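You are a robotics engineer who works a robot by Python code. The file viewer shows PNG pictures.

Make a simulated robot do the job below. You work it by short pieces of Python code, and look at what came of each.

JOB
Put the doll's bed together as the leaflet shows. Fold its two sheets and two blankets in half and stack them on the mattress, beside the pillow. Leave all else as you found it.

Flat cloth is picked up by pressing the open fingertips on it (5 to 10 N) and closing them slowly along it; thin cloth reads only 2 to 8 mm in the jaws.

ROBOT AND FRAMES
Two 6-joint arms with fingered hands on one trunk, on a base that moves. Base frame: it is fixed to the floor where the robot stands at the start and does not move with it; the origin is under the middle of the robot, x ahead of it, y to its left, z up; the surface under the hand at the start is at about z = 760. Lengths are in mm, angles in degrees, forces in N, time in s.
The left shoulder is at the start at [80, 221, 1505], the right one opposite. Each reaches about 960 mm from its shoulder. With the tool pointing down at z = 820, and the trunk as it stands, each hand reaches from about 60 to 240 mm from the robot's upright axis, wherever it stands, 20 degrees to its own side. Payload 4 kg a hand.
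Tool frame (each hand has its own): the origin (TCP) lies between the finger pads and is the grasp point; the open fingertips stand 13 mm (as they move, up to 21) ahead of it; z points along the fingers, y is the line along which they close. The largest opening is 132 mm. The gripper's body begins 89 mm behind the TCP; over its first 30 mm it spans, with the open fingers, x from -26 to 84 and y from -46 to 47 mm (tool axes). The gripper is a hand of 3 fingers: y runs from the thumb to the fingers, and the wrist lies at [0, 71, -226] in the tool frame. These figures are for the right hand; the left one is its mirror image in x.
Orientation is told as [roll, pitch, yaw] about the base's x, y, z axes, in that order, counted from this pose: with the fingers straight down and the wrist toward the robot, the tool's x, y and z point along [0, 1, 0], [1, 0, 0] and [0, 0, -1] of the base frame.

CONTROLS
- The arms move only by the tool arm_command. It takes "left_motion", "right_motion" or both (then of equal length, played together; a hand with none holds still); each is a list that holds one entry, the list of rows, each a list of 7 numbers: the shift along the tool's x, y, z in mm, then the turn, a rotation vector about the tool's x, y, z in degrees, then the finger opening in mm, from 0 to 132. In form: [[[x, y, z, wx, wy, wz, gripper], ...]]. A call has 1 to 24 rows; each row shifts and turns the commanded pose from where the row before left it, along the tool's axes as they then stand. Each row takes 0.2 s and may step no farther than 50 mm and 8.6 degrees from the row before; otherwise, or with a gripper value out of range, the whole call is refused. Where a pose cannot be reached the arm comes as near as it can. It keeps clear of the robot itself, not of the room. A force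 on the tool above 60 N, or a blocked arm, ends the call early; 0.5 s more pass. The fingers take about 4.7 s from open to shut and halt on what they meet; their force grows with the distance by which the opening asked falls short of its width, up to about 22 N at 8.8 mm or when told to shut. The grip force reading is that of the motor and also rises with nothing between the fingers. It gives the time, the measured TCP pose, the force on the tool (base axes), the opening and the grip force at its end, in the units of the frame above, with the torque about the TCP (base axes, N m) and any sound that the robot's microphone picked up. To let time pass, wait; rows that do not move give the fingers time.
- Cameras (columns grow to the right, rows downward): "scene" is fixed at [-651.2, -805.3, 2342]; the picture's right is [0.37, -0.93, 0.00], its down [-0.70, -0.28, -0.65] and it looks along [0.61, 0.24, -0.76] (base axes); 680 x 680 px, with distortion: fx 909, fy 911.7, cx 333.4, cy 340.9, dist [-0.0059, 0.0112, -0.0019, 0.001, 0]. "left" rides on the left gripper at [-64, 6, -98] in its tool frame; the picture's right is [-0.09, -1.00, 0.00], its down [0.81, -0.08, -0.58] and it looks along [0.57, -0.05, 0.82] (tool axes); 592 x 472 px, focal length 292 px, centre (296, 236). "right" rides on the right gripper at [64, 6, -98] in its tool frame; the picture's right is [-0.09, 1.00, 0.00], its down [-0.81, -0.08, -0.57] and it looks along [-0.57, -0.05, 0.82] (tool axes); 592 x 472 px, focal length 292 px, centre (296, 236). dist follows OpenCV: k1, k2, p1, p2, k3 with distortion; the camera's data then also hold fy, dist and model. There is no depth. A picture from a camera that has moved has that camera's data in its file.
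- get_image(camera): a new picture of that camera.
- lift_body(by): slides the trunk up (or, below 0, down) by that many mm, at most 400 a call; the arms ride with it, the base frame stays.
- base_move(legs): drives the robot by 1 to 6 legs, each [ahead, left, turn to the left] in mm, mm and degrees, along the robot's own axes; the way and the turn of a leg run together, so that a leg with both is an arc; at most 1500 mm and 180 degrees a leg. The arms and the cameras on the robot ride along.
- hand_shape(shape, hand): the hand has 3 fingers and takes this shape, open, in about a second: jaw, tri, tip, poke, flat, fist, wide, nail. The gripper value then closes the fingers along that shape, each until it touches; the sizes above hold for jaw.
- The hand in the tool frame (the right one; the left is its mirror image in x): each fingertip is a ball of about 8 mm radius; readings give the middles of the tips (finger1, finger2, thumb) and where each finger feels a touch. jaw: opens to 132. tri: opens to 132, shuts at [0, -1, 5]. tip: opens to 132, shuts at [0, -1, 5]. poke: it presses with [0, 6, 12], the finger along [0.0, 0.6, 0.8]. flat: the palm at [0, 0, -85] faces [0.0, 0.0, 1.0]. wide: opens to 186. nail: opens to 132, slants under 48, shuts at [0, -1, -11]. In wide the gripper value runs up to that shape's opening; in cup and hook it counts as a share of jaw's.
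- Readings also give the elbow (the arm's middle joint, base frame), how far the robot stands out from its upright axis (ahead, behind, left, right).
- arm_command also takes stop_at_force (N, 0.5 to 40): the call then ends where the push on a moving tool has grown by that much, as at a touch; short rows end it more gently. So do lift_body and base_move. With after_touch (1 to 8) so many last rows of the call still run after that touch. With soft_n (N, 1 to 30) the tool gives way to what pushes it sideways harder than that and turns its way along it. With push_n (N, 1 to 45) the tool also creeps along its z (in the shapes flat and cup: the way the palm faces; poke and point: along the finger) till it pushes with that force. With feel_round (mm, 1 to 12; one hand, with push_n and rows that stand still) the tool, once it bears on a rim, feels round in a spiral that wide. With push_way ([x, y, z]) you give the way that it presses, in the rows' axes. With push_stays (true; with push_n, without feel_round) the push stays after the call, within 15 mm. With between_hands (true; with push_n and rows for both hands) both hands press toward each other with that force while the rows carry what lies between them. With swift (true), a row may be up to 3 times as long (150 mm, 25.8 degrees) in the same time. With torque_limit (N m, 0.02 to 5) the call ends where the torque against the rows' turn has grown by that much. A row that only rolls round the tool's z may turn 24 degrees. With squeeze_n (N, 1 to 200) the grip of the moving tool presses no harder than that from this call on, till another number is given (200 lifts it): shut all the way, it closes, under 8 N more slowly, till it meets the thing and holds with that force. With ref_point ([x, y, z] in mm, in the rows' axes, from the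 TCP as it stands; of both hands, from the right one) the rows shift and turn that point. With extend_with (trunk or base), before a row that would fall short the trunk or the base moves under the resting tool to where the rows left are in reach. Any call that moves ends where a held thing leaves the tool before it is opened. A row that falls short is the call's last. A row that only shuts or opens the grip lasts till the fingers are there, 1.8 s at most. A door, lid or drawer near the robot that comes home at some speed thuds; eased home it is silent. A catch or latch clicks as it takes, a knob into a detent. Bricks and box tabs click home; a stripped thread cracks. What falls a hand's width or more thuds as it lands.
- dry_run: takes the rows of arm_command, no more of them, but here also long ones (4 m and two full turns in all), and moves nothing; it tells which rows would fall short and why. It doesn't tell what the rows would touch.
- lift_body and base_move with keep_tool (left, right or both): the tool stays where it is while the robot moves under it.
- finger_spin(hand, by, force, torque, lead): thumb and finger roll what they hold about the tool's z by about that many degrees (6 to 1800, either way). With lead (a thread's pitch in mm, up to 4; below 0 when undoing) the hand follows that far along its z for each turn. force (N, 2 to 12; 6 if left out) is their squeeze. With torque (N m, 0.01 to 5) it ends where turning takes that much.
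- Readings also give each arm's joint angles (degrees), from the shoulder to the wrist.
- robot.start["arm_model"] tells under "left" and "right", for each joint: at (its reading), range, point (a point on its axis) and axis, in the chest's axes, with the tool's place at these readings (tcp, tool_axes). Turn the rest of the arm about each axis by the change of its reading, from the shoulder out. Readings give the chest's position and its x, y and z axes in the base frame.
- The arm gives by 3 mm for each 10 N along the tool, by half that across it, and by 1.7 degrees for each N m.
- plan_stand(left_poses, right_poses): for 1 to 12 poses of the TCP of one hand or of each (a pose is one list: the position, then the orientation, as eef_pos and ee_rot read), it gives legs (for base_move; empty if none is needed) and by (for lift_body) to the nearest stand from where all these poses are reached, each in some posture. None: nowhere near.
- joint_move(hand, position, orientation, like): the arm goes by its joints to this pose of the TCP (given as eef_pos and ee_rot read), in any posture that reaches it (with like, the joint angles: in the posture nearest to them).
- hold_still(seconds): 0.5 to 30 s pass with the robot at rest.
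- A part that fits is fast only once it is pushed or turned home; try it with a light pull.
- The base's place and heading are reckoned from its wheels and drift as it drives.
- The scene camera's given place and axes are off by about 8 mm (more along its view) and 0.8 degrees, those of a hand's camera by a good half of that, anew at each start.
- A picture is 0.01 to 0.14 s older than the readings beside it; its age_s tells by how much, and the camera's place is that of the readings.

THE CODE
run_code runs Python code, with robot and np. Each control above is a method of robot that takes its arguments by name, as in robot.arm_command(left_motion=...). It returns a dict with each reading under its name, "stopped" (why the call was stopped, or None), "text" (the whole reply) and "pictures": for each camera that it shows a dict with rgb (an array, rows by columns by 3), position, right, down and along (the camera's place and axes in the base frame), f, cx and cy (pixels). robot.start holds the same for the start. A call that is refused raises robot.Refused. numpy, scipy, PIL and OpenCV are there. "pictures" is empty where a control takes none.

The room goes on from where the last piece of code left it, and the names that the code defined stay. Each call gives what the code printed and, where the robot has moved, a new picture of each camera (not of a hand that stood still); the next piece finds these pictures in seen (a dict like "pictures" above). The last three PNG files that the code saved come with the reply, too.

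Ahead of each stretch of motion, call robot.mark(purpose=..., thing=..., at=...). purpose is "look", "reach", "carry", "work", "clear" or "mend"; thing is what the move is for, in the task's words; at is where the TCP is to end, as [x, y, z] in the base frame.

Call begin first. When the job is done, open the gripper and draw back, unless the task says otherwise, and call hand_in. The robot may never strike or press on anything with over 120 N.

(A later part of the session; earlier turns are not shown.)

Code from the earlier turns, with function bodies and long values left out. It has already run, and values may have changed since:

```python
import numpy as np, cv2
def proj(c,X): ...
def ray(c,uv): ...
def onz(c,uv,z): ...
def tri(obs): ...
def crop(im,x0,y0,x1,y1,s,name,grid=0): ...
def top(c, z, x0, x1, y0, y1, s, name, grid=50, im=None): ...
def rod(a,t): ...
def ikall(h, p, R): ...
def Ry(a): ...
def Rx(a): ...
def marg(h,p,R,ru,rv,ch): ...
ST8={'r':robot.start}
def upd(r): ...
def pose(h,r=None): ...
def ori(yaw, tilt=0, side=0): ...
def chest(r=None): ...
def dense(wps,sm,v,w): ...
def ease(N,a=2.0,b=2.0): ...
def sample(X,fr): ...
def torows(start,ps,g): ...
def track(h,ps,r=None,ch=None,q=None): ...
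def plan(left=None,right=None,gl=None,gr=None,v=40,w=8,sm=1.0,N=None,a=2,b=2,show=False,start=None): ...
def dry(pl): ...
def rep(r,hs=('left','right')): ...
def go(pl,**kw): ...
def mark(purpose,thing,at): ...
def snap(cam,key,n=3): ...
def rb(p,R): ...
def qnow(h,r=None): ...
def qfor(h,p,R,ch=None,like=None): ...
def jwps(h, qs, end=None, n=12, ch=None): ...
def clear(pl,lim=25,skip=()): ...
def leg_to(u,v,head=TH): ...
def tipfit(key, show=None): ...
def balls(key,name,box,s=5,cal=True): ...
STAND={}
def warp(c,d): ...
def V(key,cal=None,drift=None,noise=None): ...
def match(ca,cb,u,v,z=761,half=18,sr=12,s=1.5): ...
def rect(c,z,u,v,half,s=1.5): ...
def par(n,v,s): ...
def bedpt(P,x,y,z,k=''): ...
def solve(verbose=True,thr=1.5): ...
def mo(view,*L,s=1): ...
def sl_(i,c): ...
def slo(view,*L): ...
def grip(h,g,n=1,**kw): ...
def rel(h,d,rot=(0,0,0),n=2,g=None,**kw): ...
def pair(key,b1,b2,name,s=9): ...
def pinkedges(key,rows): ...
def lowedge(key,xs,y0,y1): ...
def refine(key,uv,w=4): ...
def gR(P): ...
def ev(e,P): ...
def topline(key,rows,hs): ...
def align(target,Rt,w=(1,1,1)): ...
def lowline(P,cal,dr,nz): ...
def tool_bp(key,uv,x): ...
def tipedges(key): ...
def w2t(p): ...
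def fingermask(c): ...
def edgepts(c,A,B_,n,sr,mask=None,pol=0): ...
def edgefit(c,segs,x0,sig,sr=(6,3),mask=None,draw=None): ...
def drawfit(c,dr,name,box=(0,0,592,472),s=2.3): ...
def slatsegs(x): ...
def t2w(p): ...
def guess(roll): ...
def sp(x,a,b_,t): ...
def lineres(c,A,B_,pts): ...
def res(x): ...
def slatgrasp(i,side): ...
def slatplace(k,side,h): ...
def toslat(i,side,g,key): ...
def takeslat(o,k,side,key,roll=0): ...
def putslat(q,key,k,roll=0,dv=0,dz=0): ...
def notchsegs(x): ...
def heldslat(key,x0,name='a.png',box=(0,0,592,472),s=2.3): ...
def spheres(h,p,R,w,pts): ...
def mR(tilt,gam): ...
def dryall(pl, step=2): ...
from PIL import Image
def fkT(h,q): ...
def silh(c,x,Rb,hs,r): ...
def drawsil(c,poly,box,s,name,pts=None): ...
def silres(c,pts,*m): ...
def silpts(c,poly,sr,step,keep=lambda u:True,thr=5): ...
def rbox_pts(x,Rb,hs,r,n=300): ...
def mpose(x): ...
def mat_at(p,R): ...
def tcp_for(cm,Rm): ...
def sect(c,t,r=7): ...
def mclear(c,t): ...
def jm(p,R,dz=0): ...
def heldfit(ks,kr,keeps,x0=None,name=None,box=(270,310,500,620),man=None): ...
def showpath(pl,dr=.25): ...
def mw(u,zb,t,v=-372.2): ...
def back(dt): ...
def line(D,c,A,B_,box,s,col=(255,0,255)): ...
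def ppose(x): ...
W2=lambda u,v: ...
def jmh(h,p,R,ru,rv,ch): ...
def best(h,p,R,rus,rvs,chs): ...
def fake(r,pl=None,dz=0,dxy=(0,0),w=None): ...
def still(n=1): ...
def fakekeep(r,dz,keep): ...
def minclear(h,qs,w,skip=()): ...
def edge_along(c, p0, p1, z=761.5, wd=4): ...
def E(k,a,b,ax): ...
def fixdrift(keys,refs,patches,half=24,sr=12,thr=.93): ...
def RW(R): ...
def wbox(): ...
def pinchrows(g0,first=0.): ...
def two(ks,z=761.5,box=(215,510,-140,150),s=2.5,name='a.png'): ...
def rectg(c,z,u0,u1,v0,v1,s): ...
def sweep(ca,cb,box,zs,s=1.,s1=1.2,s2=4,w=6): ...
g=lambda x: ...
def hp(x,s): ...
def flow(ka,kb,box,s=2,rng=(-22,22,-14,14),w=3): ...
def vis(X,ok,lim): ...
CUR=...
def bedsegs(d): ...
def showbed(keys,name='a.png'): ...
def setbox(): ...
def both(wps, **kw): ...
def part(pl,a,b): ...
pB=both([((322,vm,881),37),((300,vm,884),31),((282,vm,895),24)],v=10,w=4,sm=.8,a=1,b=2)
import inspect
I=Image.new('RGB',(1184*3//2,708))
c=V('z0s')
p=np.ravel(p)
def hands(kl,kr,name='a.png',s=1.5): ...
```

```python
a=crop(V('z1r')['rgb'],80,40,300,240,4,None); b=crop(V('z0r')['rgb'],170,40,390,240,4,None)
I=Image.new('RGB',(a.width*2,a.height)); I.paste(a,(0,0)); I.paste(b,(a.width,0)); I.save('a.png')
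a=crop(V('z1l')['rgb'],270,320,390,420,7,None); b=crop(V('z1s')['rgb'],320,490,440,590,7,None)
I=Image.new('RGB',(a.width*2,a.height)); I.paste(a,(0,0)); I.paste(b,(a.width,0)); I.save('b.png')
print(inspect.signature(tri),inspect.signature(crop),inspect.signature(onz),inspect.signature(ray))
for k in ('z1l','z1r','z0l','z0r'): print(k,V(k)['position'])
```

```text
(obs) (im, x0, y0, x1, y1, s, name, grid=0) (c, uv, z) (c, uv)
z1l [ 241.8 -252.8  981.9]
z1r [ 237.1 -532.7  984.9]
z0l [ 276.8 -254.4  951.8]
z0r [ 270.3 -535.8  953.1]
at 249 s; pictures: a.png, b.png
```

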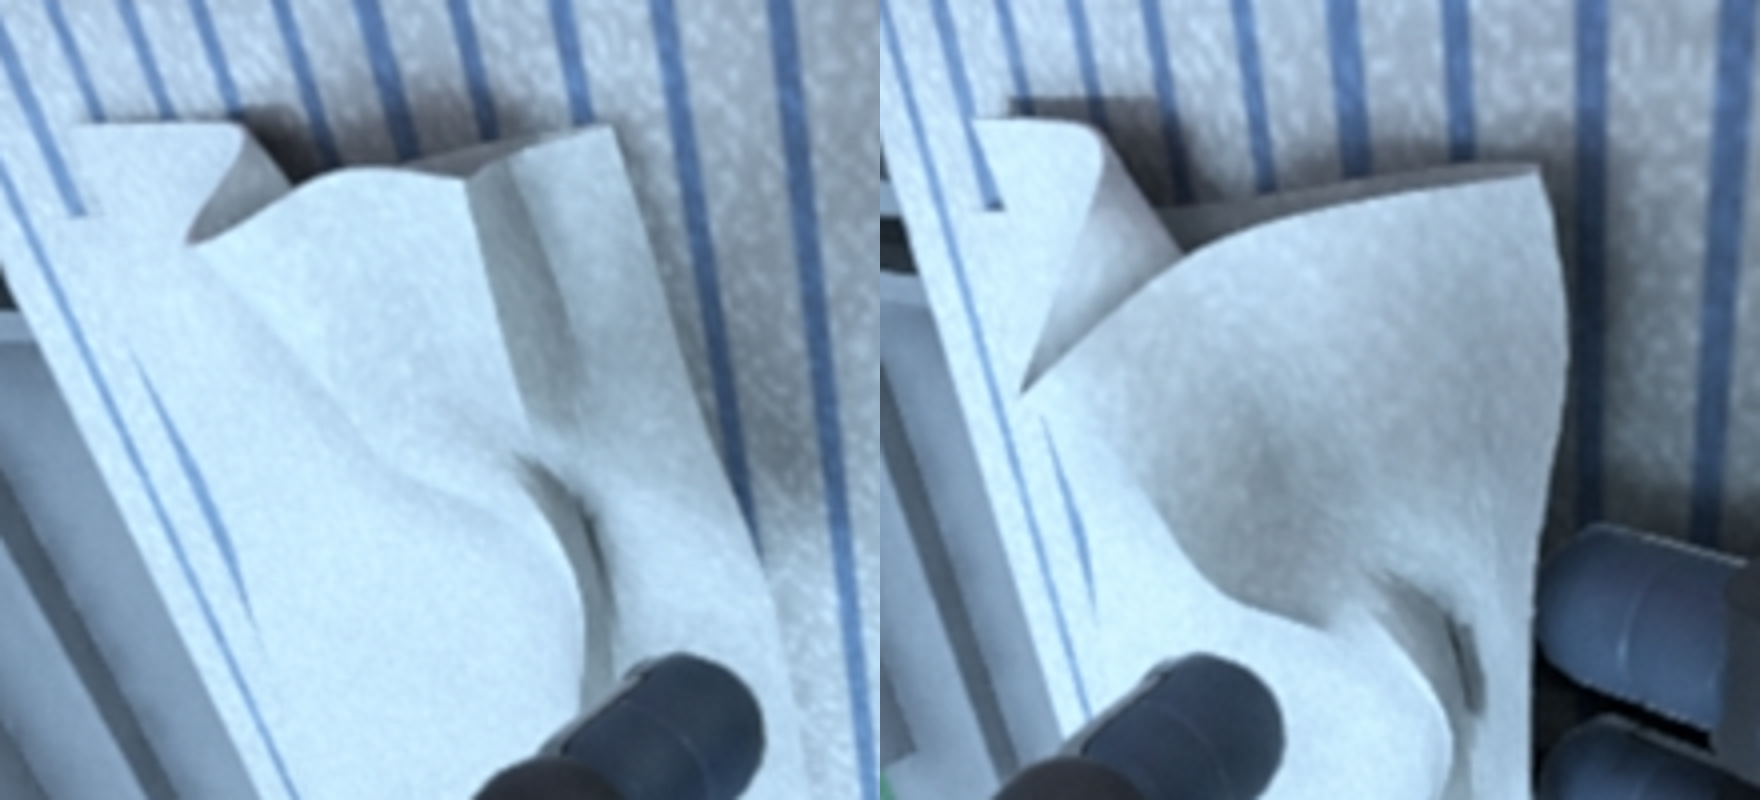

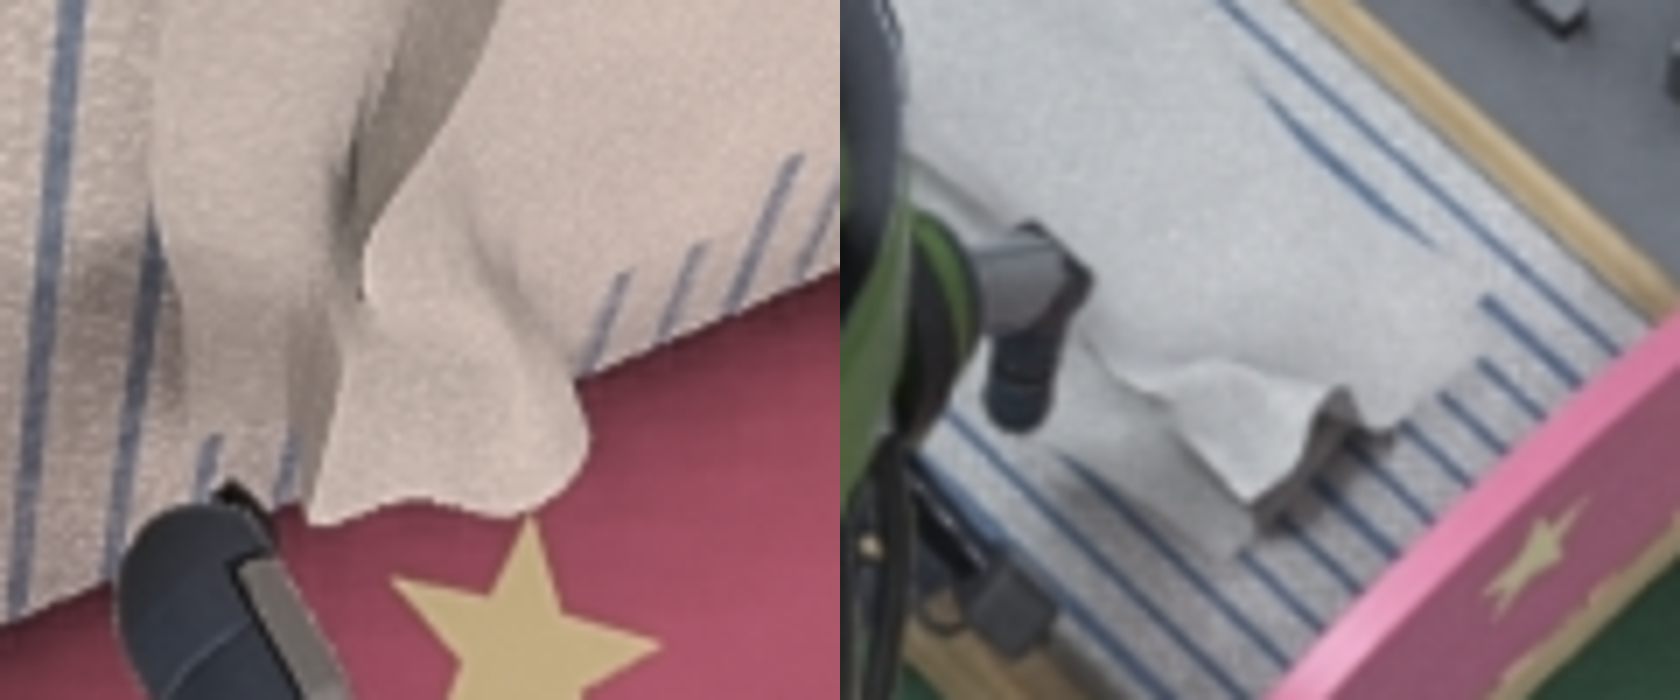

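```python
L,Rr_,S=V('z1l'),V('z1r'),V('z1s')
print(tri([(Rr_,(196.75,85.25)),(L,(314.3,395))]))
print(tri([(Rr_,(127,100.75)),(L,(353.0,386))]))
print(tri([(Rr_,(127,100.75)),(S,(320+(1340-840)/7,490+388/7))]))
print(tri([(Rr_,(196.75,85.25)),(S,(320+(1252-840)/7,490+502/7))]))
for uv in [(80+612/4,40+126/4),(80+75/4,40+123/4),(80+88/4,40+215/4),(80+240/4,40+123/4)]: print(onz(Rr_,uv,857.5))
for uv in [(472,85),(477,103),(303,122)]: print(onz(L,uv,857.5))
zs=np.arange(854,892,1.)
Z,Sc=sweep(V('z1r'),V('z1l'),(300,440,-540,-260),zs,s=2.)
import matplotlib; matplotlib.use('Agg'); import matplotlib.pyplot as plt
plt.figure(figsize=(12,6)); plt.imshow(np.where(Sc>.35,Z,np.nan),extent=(-260,-540,300,440),cmap='jet'); plt.colorbar(); plt.savefig('a.png'); plt.close()
```

```text
(array([ 335.3, -516.2,  876. ]), [[-1.6, 0.2], [-0.7, -0.3]])
(array([ 371.2, -512.1,  884.1]), [[-0.6, 0.1], [-0.3, -0.1]])
(array([ 374.7, -513.3,  880.2]), [[0.0, -4.5], [-0.6, -1.0]])
(array([ 341. , -516.6,  867.3]), [[1.0, -4.0], [-0.4, -1.0]])
[[ 327.7 -518.6  857.5]]
[[ 419.6 -522.7  857.5]]
[[ 425.5 -510.7  857.5]]
[[ 386.8 -521.4  857.5]]
[[ 409.4 -266.7  857.5]]
[[ 419.8 -276.   857.5]]
[[ 305.9 -285.3  857.5]]
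Traceback (most recent call last):
  File "code156", line 10, in <module>
    import matplotlib; matplotlib.use('Agg'); import matplotlib.pyplot as plt
    ^^^^^^^^^^^^^^^^^
ModuleNotFoundError: No module named 'matplotlib'
at 249 s; pictures: none, as the robot has not moved
```

```python
print(ST8['r']['left_fingertips'],ST8['r']['right_fingertips'])
def thumbpose(p,t,w=70):
    R=Ry(-t)@ori(180); return (w2t(np.array(p,float)-R@[0,-(w/2+9),8]),RW(R))
WL=[thumbpose((336,-335,903),15),thumbpose((340,-348,890),7),thumbpose((336,-350,872),5)]
WR=[thumbpose((338,-483,905),15),thumbpose((347,-494,892),7),thumbpose((341,-495,872),5)]
print([np.round(t2w(p),1).tolist() for p,R in WL])
pS=plan(left=WL,right=WR,gl=70,gr=70,v=9,w=4,sm=.8,a=1,b=2,show=True)
clear(pS); dryall(pS)
```

```text
[[-12.2, 21.2, 5.0], [12.1, 20.7, 6.1], [-0.1, -22.2, 4.3]] [[11.8, 20.8, 5.2], [-11.9, 21.2, 6.0], [0.7, -23.4, 4.1]]
[[291.4, -335.0, 899.3], [295.4, -348.0, 892.6], [291.5, -350.0, 876.1]]
left N 8 step 8.7 3.7 ikerr 0.2 margins [ 51.  36.  20. 109.  43.  40.] dq 6.0 qend [ -47.  -19.  122.  -33.  -72. -132.]
   [ 283. -317.  896.] [ -56.  -30.  126.  -55.  -63. -114.] 0 elbow [ -65.  -36. 1077.] wrist [ 132. -318. 1077.]
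   [ 287. -325.  897.] [ -53.  -28.  127.  -49.  -65. -120.] 0 elbow [ -61.  -52. 1071.] wrist [ 148. -326. 1088.]
   [ 290. -333.  898.] [ -51.  -25.  127.  -44.  -67. -125.] 0 elbow [ -54.  -69. 1065.] wrist [ 163. -333. 1097.]
   [ 293. -339.  896.] [ -49.  -22.  126.  -39.  -69. -129.] 0 elbow [ -47.  -83. 1059.] wrist [ 179. -340. 1103.]
   [ 294. -344.  891.] [ -48.  -20.  125.  -35.  -71. -131.] 0 elbow [ -40.  -95. 1056.] wrist [ 192. -345. 1105.]
   [ 293. -347.  884.] [ -47.  -19.  123.  -33.  -72. -132.] 0 elbow [ -36. -100. 1054.] wrist [ 198. -347. 1101.]
   [ 291. -348.  878.] [ -47.  -19.  122.  -33.  -72. -132.] 0 elbow [ -35. -101. 1054.] wrist [ 200. -348. 1096.]
   [ 291. -348.  876.] [ -47.  -19.  122.  -33.  -72. -132.] 0 elbow [ -35. -102. 1054.] wrist [ 201. -349. 1095.]
right N 8 step 8.8 3.9 ikerr 0.2 margins [ 55.  33.  17. 111.  52.  28.] dq 8.0 qend [ -32.  -26.  127.  -25.  -63. -144.]
   [ 285. -468.  896.] [ -52.  -33.  128.  -53.  -60. -115.] 0 elbow [ -77. -740. 1084.] wrist [ 135. -469. 1079.]
   [ 289. -475.  898.] [ -46.  -32.  129.  -45.  -59. -124.] 0 elbow [ -85. -725. 1082.] wrist [ 152. -476. 1091.]
   [ 294. -482.  899.] [ -41.  -30.  130.  -38.  -60. -132.] 0 elbow [ -89. -708. 1077.] wrist [ 170. -482. 1100.]
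   [ 298. -487.  897.] [ -36.  -28.  130.  -31.  -61. -139.] 0 elbow [ -88. -691. 1073.] wrist [ 187. -488. 1106.]
   [ 300. -491.  892.] [ -33.  -27.  129.  -27.  -63. -143.] 0 elbow [ -85. -680. 1069.] wrist [ 200. -491. 1106.]
   [ 299. -493.  885.] [ -32.  -26.  128.  -25.  -63. -144.] 0 elbow [ -84. -677. 1068.] wrist [ 205. -493. 1102.]
   [ 297. -493.  878.] [ -32.  -26.  127.  -25.  -63. -144.] 0 elbow [ -84. -676. 1068.] wrist [ 206. -493. 1097.]
   [ 296. -493.  876.] [ -32.  -26.  127.  -25.  -63. -144.] 0 elbow [ -84. -676. 1068.] wrist [ 206. -494. 1095.]
left clearance {'mattress': (11, 'finger', 7)}
right clearance {'railN': (24, 'finger', 7), 'mattress': (11, 'finger', 7)}
arm to arm (29, 'wrist', 'wrist', 6)
['every row is in reach']
at 249 s; pictures: scene
```

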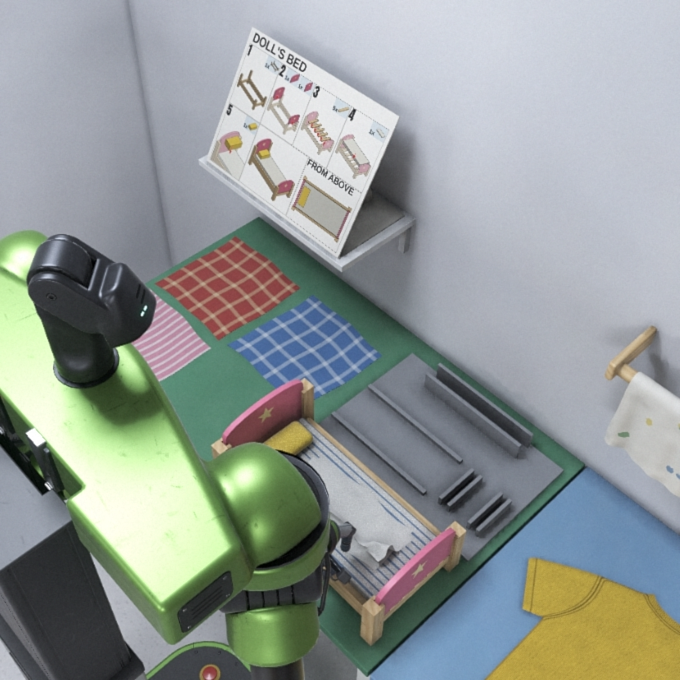

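```python
def thumbpose(p,t,w=70):
    R=Ry(-t)@ori(180); return (w2t(np.array(p,float)-R@[0,-(w/2+9),4.5]),RW(R))
WL=[thumbpose((336,-335,903),15),thumbpose((340,-348,890),7),thumbpose((336,-350,872),5)]
WR=[thumbpose((338,-483,905),15),thumbpose((347,-494,892),7),thumbpose((341,-495,872),5)]
pS=plan(left=WL,right=WR,gl=70,gr=70,v=7,w=3,sm=.8,a=1,b=2)
mark('reach','white sheet',t2w(WR[-1][0]))
go(pS)
for k,cam in (('z2l','left'),('z2r','right')):
    snap(cam,k,3); STAND[k]=CUR
hands('z2l','z2r')
def tips(h):
    p,R=pose(h); return np.array([t2w(p+R@np.array(t)) for t in ST8['r'][h+'_fingertips']]).round(1)
print(tips('left'),tips('right'))
```

```text
left N 10 step 6.8 2.9 ikerr 0.2 margins [ 51.  36.  21. 109.  44.  40.] dq 4.0 qend [ -47.  -19.  121.  -33.  -71. -132.]
right N 10 step 6.9 3.0 ikerr 0.2 margins [ 55.  33.  17. 110.  52.  28.] dq 6.0 qend [ -32.  -26.  127.  -25.  -62. -144.]
left T [ 291.8 -348.4  874.3] rpy [   0.3    5.2 -179.9] F [ 0.6 -0.7  4.2] M [ 21. -46. -30.] w 69.9 gf 0.0 q [-47.0, -19.5, 0.0, 122.2, -32.9, -71.1, -131.3]
right T [ 296.7 -493.7  872.7] rpy [   0.1    5.1 -179.8] F [-0.2 -0.1 -0.2] M [ 28. -86. -10.] w 69.9 gf 0.0 q [-32.0, -26.8, 0.0, 126.9, -25.4, -62.3, -143.5]
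t 251.3 stopped: None chest z 1420.7 {"left joints allow a turn about the tool's z of": [30.0, -60.0], "right joints allow a turn about the tool's z of": [80.0, -20.0]}
[[ 249.8 -338.9  866.3]
 [ 249.9 -361.6  865.5]
 [ 337.6 -350.7  874.1]] [[ 253.8 -507.4  863.8]
 [ 254.6 -483.6  863.3]
 [ 341.1 -494.8  872.1]]
at 251 s; pictures: scene, right, left, a.png
```

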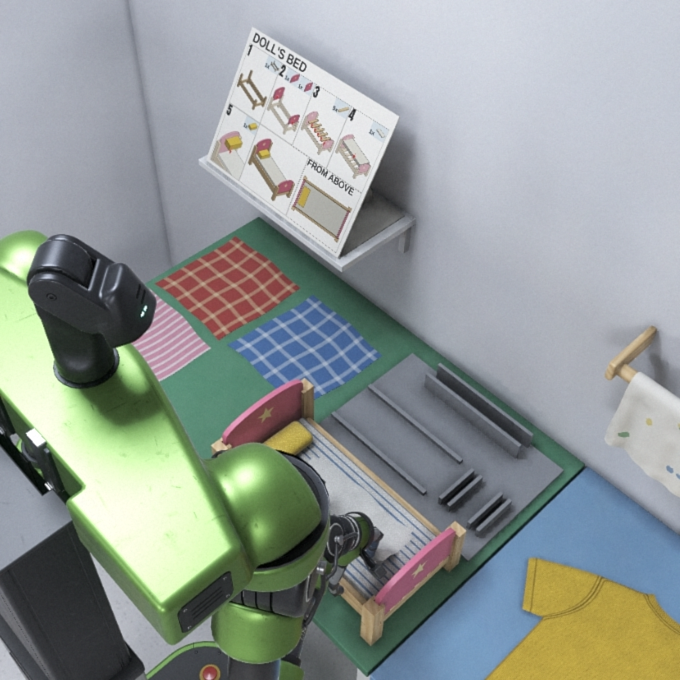

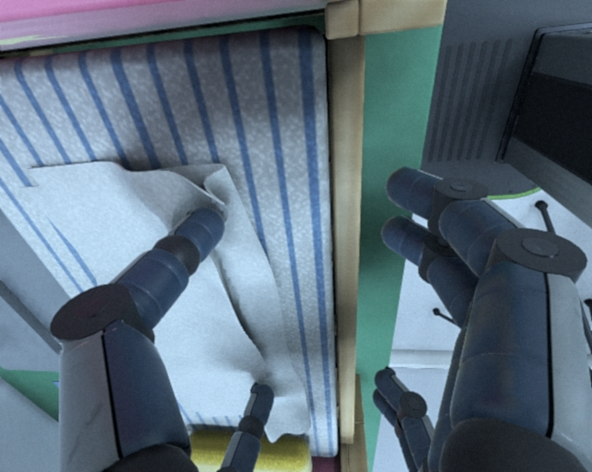

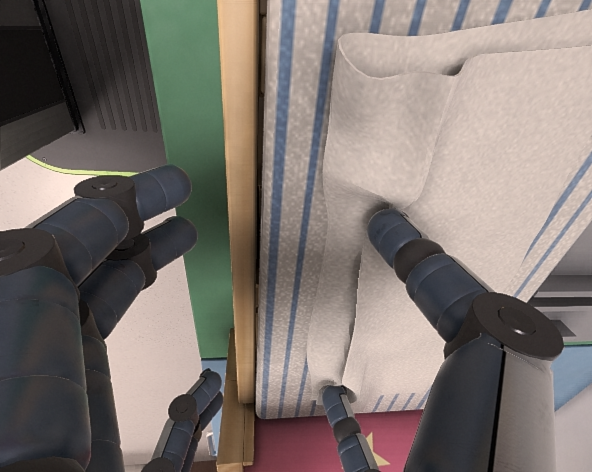

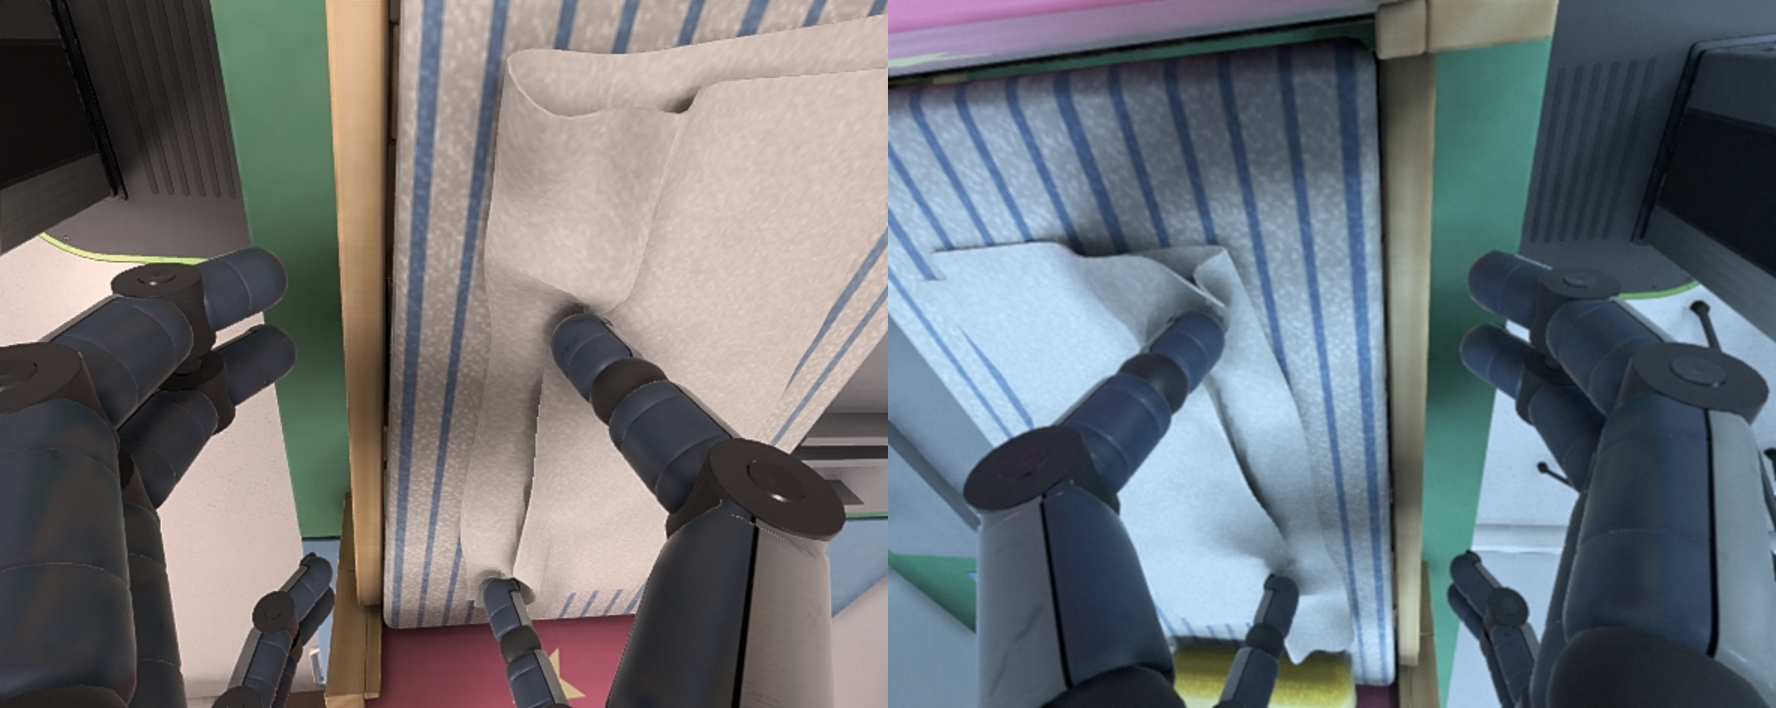

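```python
two(['z2l','z2r'],z=862,box=(270,450,-545,-250),s=3,name='a.png')
a=crop(V('z2l')['rgb'],300,10,500,240,4,None); b=crop(V('z2r')['rgb'],100,130,300,360,4,None)
I=Image.new('RGB',(a.width*2,a.height)); I.paste(a,(0,0)); I.paste(b,(a.width,0)); I.save('b.png')
for k in ('z2l','z2r'): print(k,V(k)['position'])
```

```text
z2l [ 282.3 -287.2  969.3]
z2r [ 282.8 -561.5  973.3]
at 251 s; pictures: a.png, b.png
```

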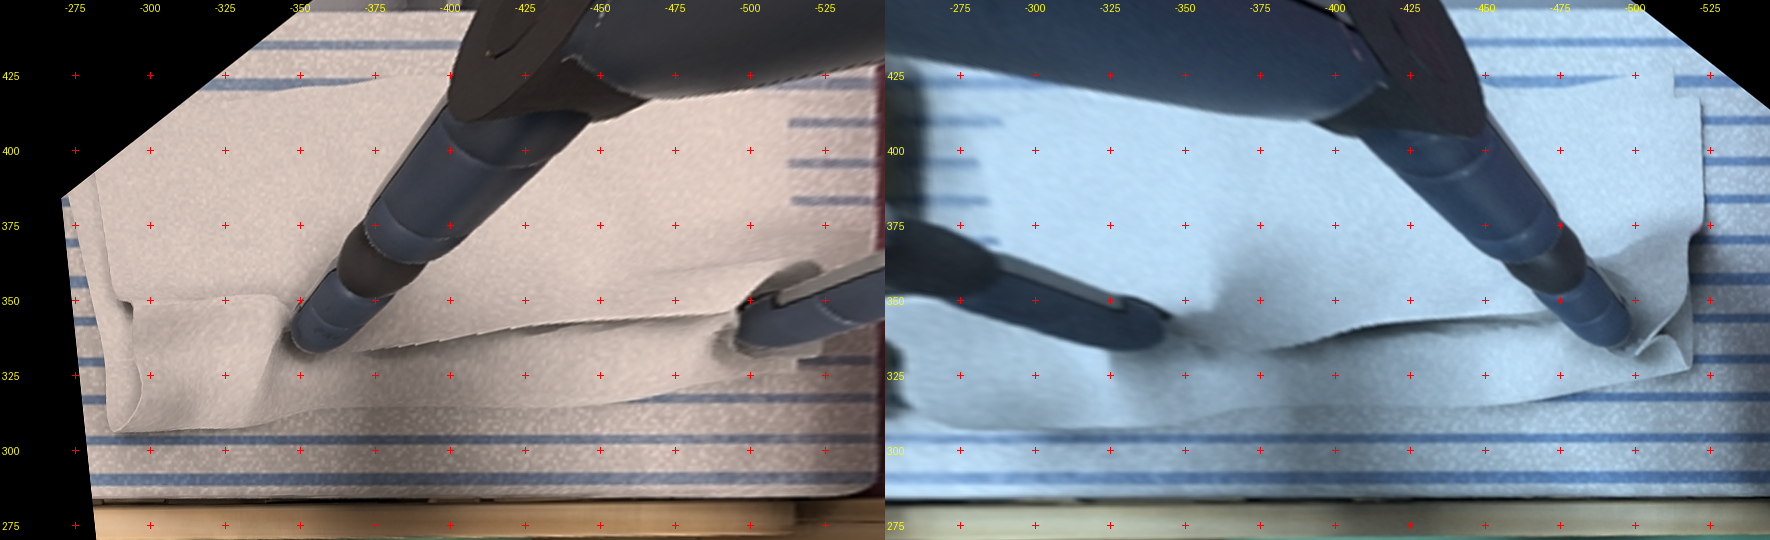

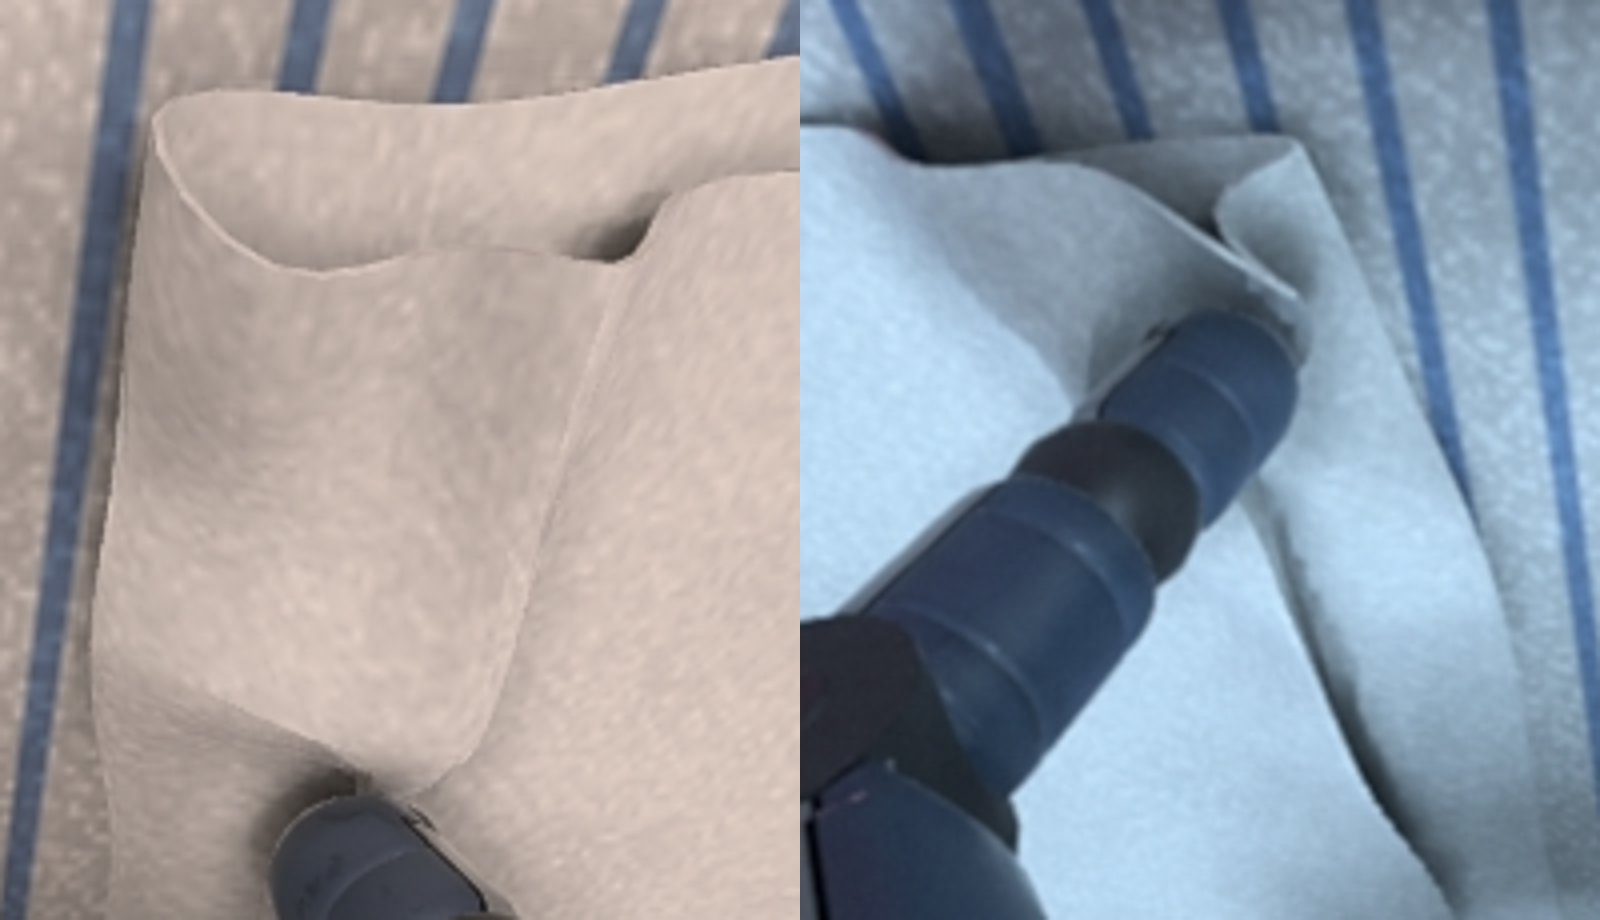

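```python
p,R=pose('right')
d=R.T@(RW(np.eye(3))@np.array([-1.,0,0]))
rows=[[0,0,1.5,0,0,0,70],[0,0,0,0,0,0,70]]+[list(d*s)+[0,0,0,70] for s in (2,4,4.5,4.5,3,2)]
mark('work','white sheet',t2w(p)+[-20,0,-3])
r=upd(robot.arm_command(right_motion=[rows],push_n=3)); rep(r,['left','right'])
for k,cam in (('z3l','left'),('z3r','right')):
    snap(cam,k,3); STAND[k]=CUR
hands('z3l','z3r'); two(['z3l','z3r'],z=862,box=(270,450,-545,-250),s=3,name='b.png')
print(tips('left'),tips('right'))
```

```text
left T [ 291.5 -347.7  872.5] rpy [   0.2    4.9 -179.8] F [ 0.4 -0.  -0.3] M [ 8. 80. 10.] w 69.7 gf 0.1 q [-46.9, -19.5, 0.0, 121.9, -32.7, -71.2, -131.4]
right T [ 278.2 -493.7  866. ] rpy [   0.     5.4 -179.8] F [1.9 1.  2.5] M [-116. -107.  -30.] w 70.2 gf 0.1 q [-35.1, -29.7, 0.0, 127.4, -28.1, -61.2, -139.1]
t 253.5 stopped: None chest z 1420.7 {"right joints allow a turn about the tool's z of": [80.0, -20.0]}
[[ 249.5 -338.3  864.7]
 [ 249.6 -361.   863.9]
 [ 336.1 -349.   872.2]] [[ 235.4 -507.4  856.8]
 [ 236.1 -483.6  856.4]
 [ 323.1 -496.   866.1]]
at 254 s; pictures: scene, right, a.png, b.png
```

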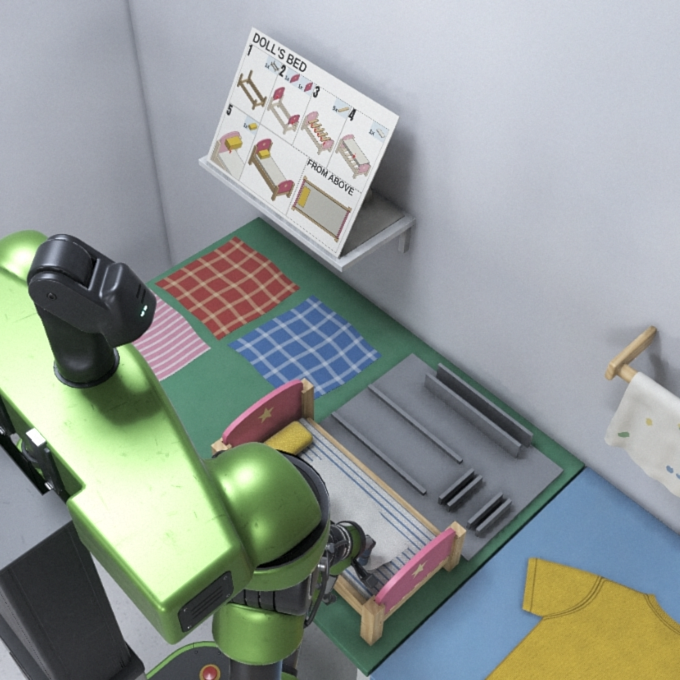

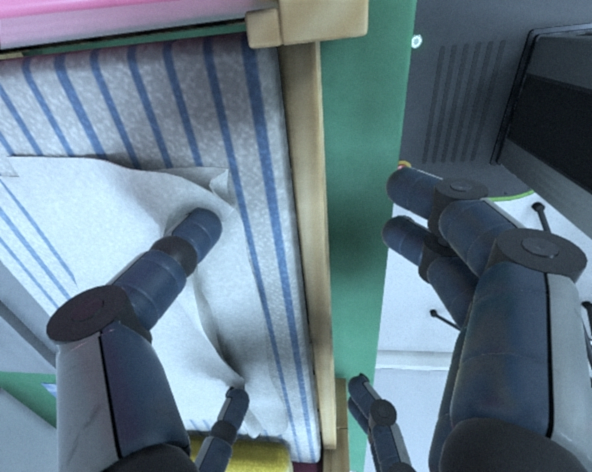

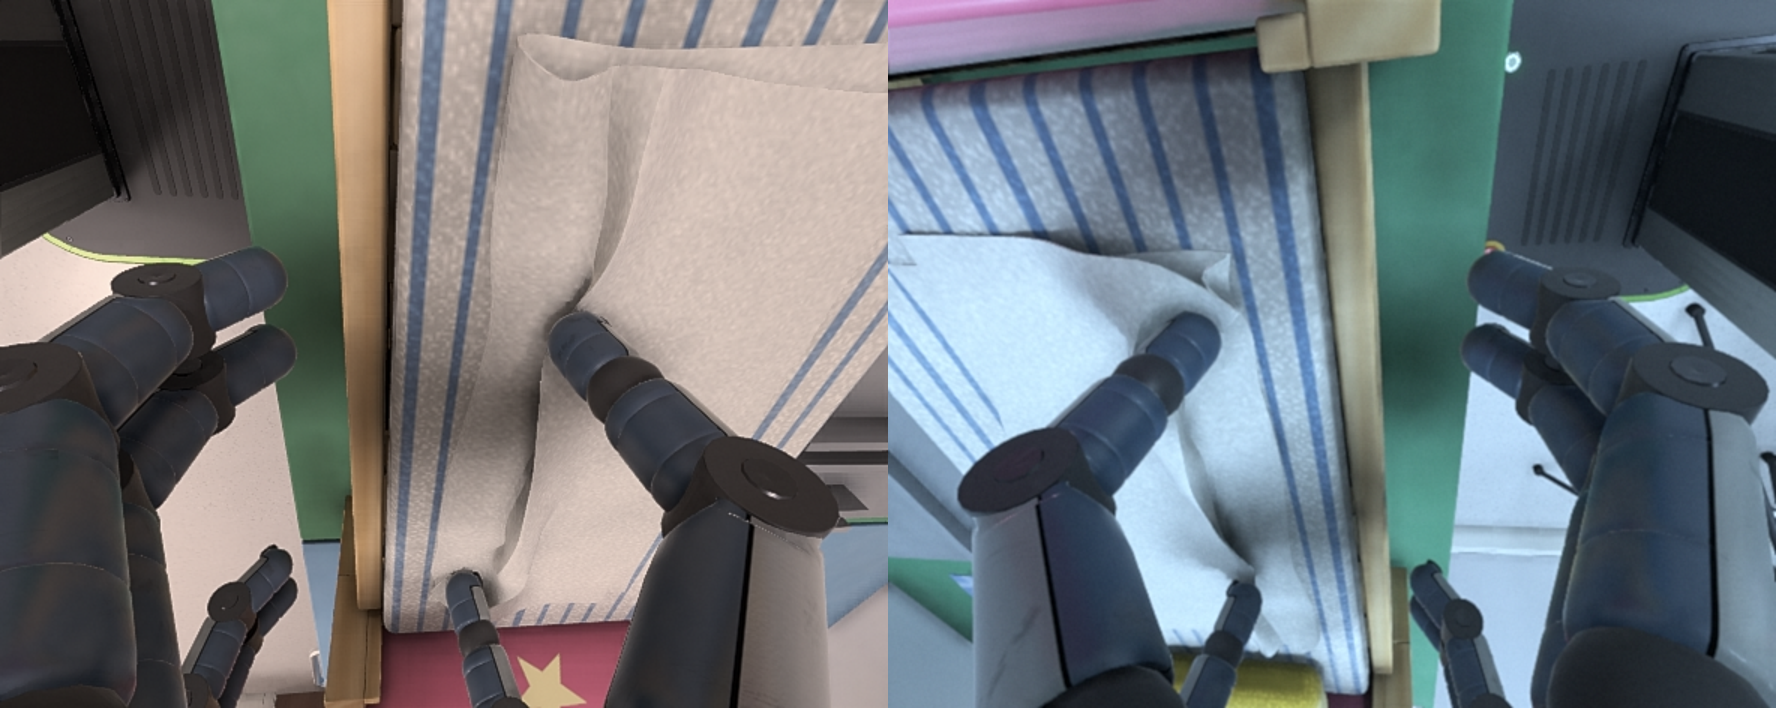

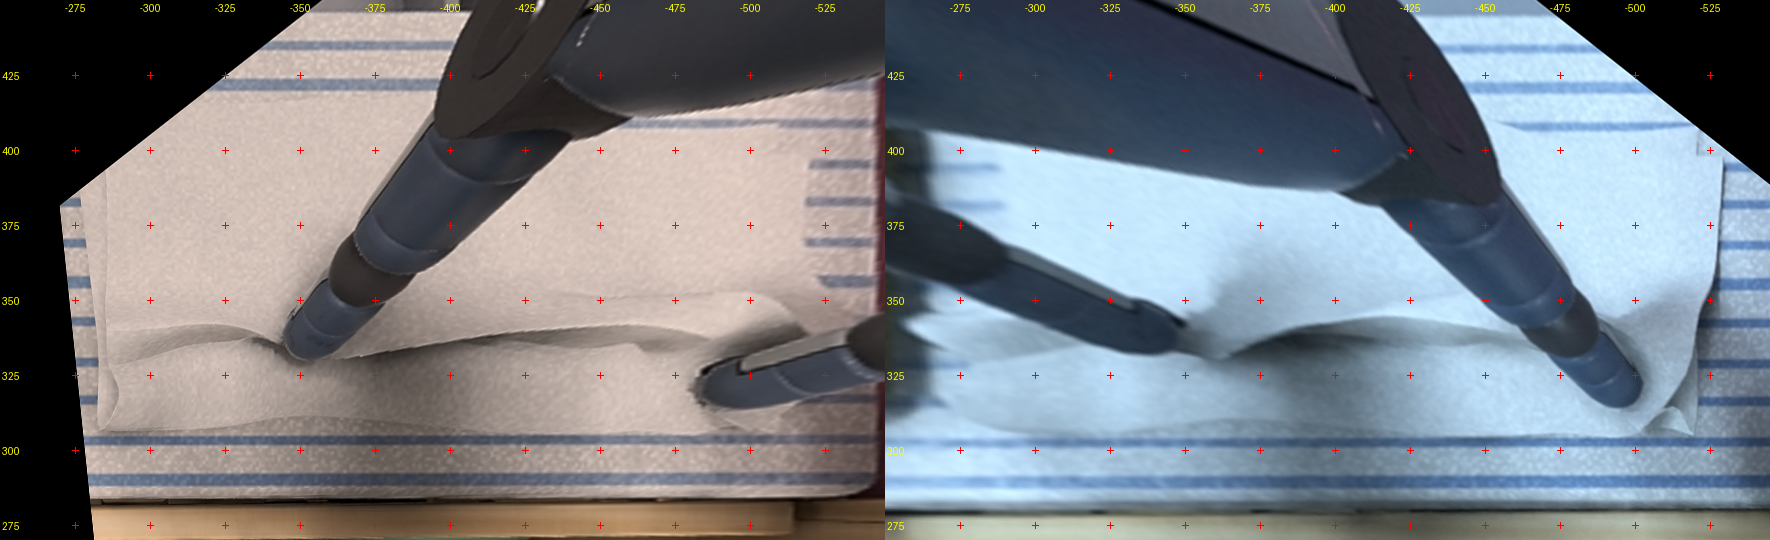

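```python
RC=Ry(.15)@ori(180)
def wp(p,R=None): return (w2t(np.array(p,float)),RW(RC if R is None else R))
WL=[wp((296,-346,888),Ry(-3)@ori(180)),wp((325,-334,896),Ry(-1)@ori(180)),wp((355,-324,891)),wp((361,-322,875))]
WR=[wp((282,-492,886),Ry(-3)@ori(180)),wp((318,-476,897),Ry(-1)@ori(180)),wp((354,-462,892)),wp((361,-460,875))]
pS=plan(left=WL,right=WR,gl=60,gr=58,v=14,w=3,sm=.8,a=1,b=2,show=True)
clear(pS); dryall(pS)
```

```text
left N 10 step 11.2 1.1 ikerr 0.3 margins [ 61.  47.  24. 133.  40.  23.] dq 3.0 qend [ -31.  -10.  116.  -20.  -71. -149.]
   [ 294. -346.  877.] [ -46.  -19.  122.  -31.  -72. -133.] 0 elbow [ -35. -104. 1053.] wrist [ 206. -346. 1097.]
   [ 299. -343.  885.] [ -44.  -18.  123.  -29.  -73. -136.] 0 elbow [ -32. -111. 1052.] wrist [ 216. -343. 1107.]
   [ 307. -340.  890.] [ -41.  -16.  123.  -27.  -74. -139.] 0 elbow [ -28. -118. 1050.] wrist [ 228. -340. 1113.]
   [ 317. -335.  893.] [ -39.  -15.  123.  -25.  -75. -142.] 0 elbow [ -24. -126. 1049.] wrist [ 240. -336. 1117.]
   [ 328. -331.  894.] [ -37.  -14.  122.  -24.  -75. -144.] 0 elbow [ -18. -132. 1048.] wrist [ 253. -332. 1119.]
   [ 338. -328.  893.] [ -35.  -13.  121.  -22.  -74. -146.] 0 elbow [ -13. -139. 1047.] wrist [ 265. -328. 1118.]
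   [ 348. -324.  890.] [ -33.  -12.  120.  -21.  -74. -148.] 0 elbow [  -8. -143. 1046.] wrist [ 277. -324. 1116.]
   [ 355. -322.  884.] [ -32.  -11.  118.  -20.  -73. -148.] 0 elbow [  -4. -147. 1045.] wrist [ 285. -322. 1110.]
   [ 359. -321.  877.] [ -31.  -11.  116.  -20.  -72. -149.] 0 elbow [  -3. -148. 1045.] wrist [ 289. -321. 1103.]
   [ 360. -320.  875.] [ -31.  -10.  116.  -20.  -71. -149.] 0 elbow [  -2. -148. 1045.] wrist [ 290. -320. 1101.]
right N 10 step 13.7 1.4 ikerr 0.2 margins [ 73.  37.  18. 138.  42.  22.] dq 3.0 qend [ -29.  -12.  117.  -19.  -70. -150.]
   [ 280. -492.  872.] [ -34.  -29.  128.  -26.  -63. -141.] 0 elbow [ -92. -688. 1073.] wrist [ 191. -493. 1092.]
   [ 285. -489.  883.] [ -33.  -27.  129.  -24.  -66. -144.] 0 elbow [ -83. -680. 1068.] wrist [ 202. -489. 1104.]
   [ 295. -485.  889.] [ -32.  -24.  129.  -23.  -69. -146.] 0 elbow [ -71. -670. 1063.] wrist [ 215. -485. 1112.]
   [ 307. -479.  893.] [ -31.  -21.  128.  -22.  -71. -148.] 0 elbow [ -58. -659. 1058.] wrist [ 230. -479. 1117.]
   [ 319. -474.  895.] [ -31.  -19.  126.  -21.  -72. -149.] 0 elbow [ -44. -649. 1054.] wrist [ 245. -474. 1120.]
   [ 332. -469.  895.] [ -30.  -16.  124.  -20.  -73. -150.] 0 elbow [ -31. -640. 1050.] wrist [ 259. -469. 1120.]
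   [ 344. -464.  892.] [ -29.  -14.  122.  -20.  -73. -150.] 0 elbow [ -19. -633. 1048.] wrist [ 273. -464. 1118.]
   [ 354. -460.  886.] [ -29.  -13.  120.  -19.  -72. -150.] 0 elbow [ -10. -627. 1047.] wrist [ 284. -461. 1112.]
   [ 359. -459.  878.] [ -29.  -12.  118.  -19.  -71. -150.] 0 elbow [  -7. -625. 1046.] wrist [ 289. -459. 1104.]
   [ 361. -458.  875.] [ -29.  -12.  117.  -19.  -70. -150.] 0 elbow [  -6. -624. 1046.] wrist [ 291. -458. 1101.]
left clearance {'mattress': (6, 'finger', 9)}
right clearance {'mattress': (6, 'finger', 9)}
arm to arm (22, 'wrist', 'wrist', 9)
['every row is in reach']
at 254 s; pictures: scene
```

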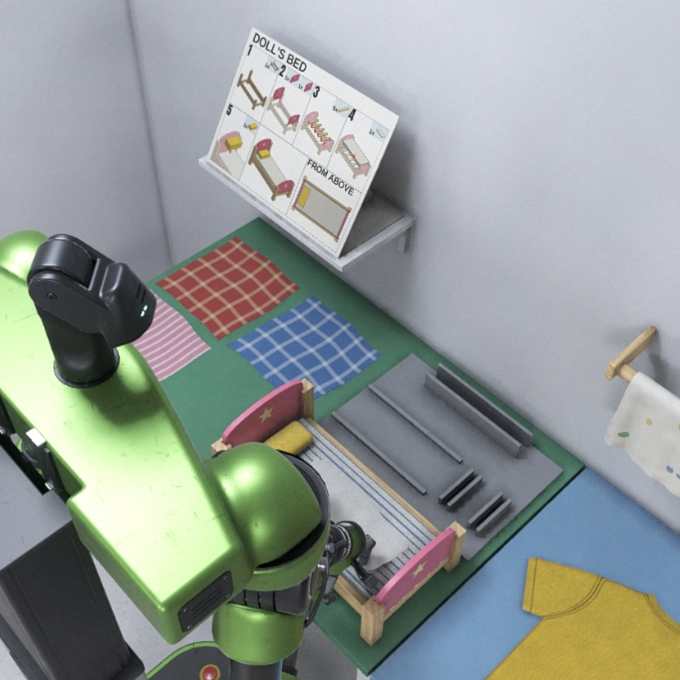

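```python
WL=[wp((291,-347,895),Ry(-3)@ori(180)),wp((322,-335,903),Ry(-1)@ori(180)),wp((357,-324,895)),wp((361,-322,875))]
WR=[wp((277,-493,894),Ry(-3)@ori(180)),wp((316,-477,904),Ry(-1)@ori(180)),wp((357,-462,896)),wp((361,-460,875))]
pS=plan(left=WL,right=WR,gl=60,gr=58,v=15,w=3,sm=.8,a=1,b=2)
mark('reach','white sheet',(361,-460,875))
go(pS)
for k,cam in (('z4l','left'),('z4r','right')):
    snap(cam,k,3); STAND[k]=CUR
hands('z4l','z4r'); two(['z4l','z4r'],z=859,box=(270,450,-545,-250),s=3,name='b.png')
print(tips('left'),tips('right'))
```

```text
left N 11 step 11.8 1.0 ikerr 0.3 margins [ 61.  47.  23. 132.  39.  23.] dq 3.0 qend [ -31.  -10.  116.  -20.  -71. -149.]
right N 11 step 14.2 1.2 ikerr 0.3 margins [ 73.  37.  17. 137.  41.  21.] dq 3.0 qend [ -29.  -12.  117.  -19.  -70. -150.]
left T [ 360.8 -320.   875. ] rpy [   0.1   -0.1 -179.9] F [-0.1  0.4 -0.1] M [-72. -11.   0.] w 59.3 gf 0.0 q [-31.3, -11.0, 0.0, 116.6, -20.3, -71.1, -148.5]
right T [ 360.6 -458.3  872.4] rpy [   0.    -0.5 -179.9] F [-0.5  0.2 -0.4] M [ -40. -106.    0.] w 57.2 gf 0.1 q [-29.0, -12.1, 0.0, 117.3, -19.4, -70.6, -149.9]
t 256.2 stopped: None chest z 1420.6 {"left joints allow a turn about the tool's z of": [20.0, -50.0], "right joints allow a turn about the tool's z of": [50.0, -10.0]}
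[[ 324.2 -309.8  869.7]
 [ 323.4 -334.3  869.8]
 [ 400.9 -321.7  871. ]] [[ 324.8 -472.2  867.3]
 [ 323.9 -447.4  866.9]
 [ 398.4 -460.2  868.3]]
at 256 s; pictures: scene, right, left, a.png, b.png
```

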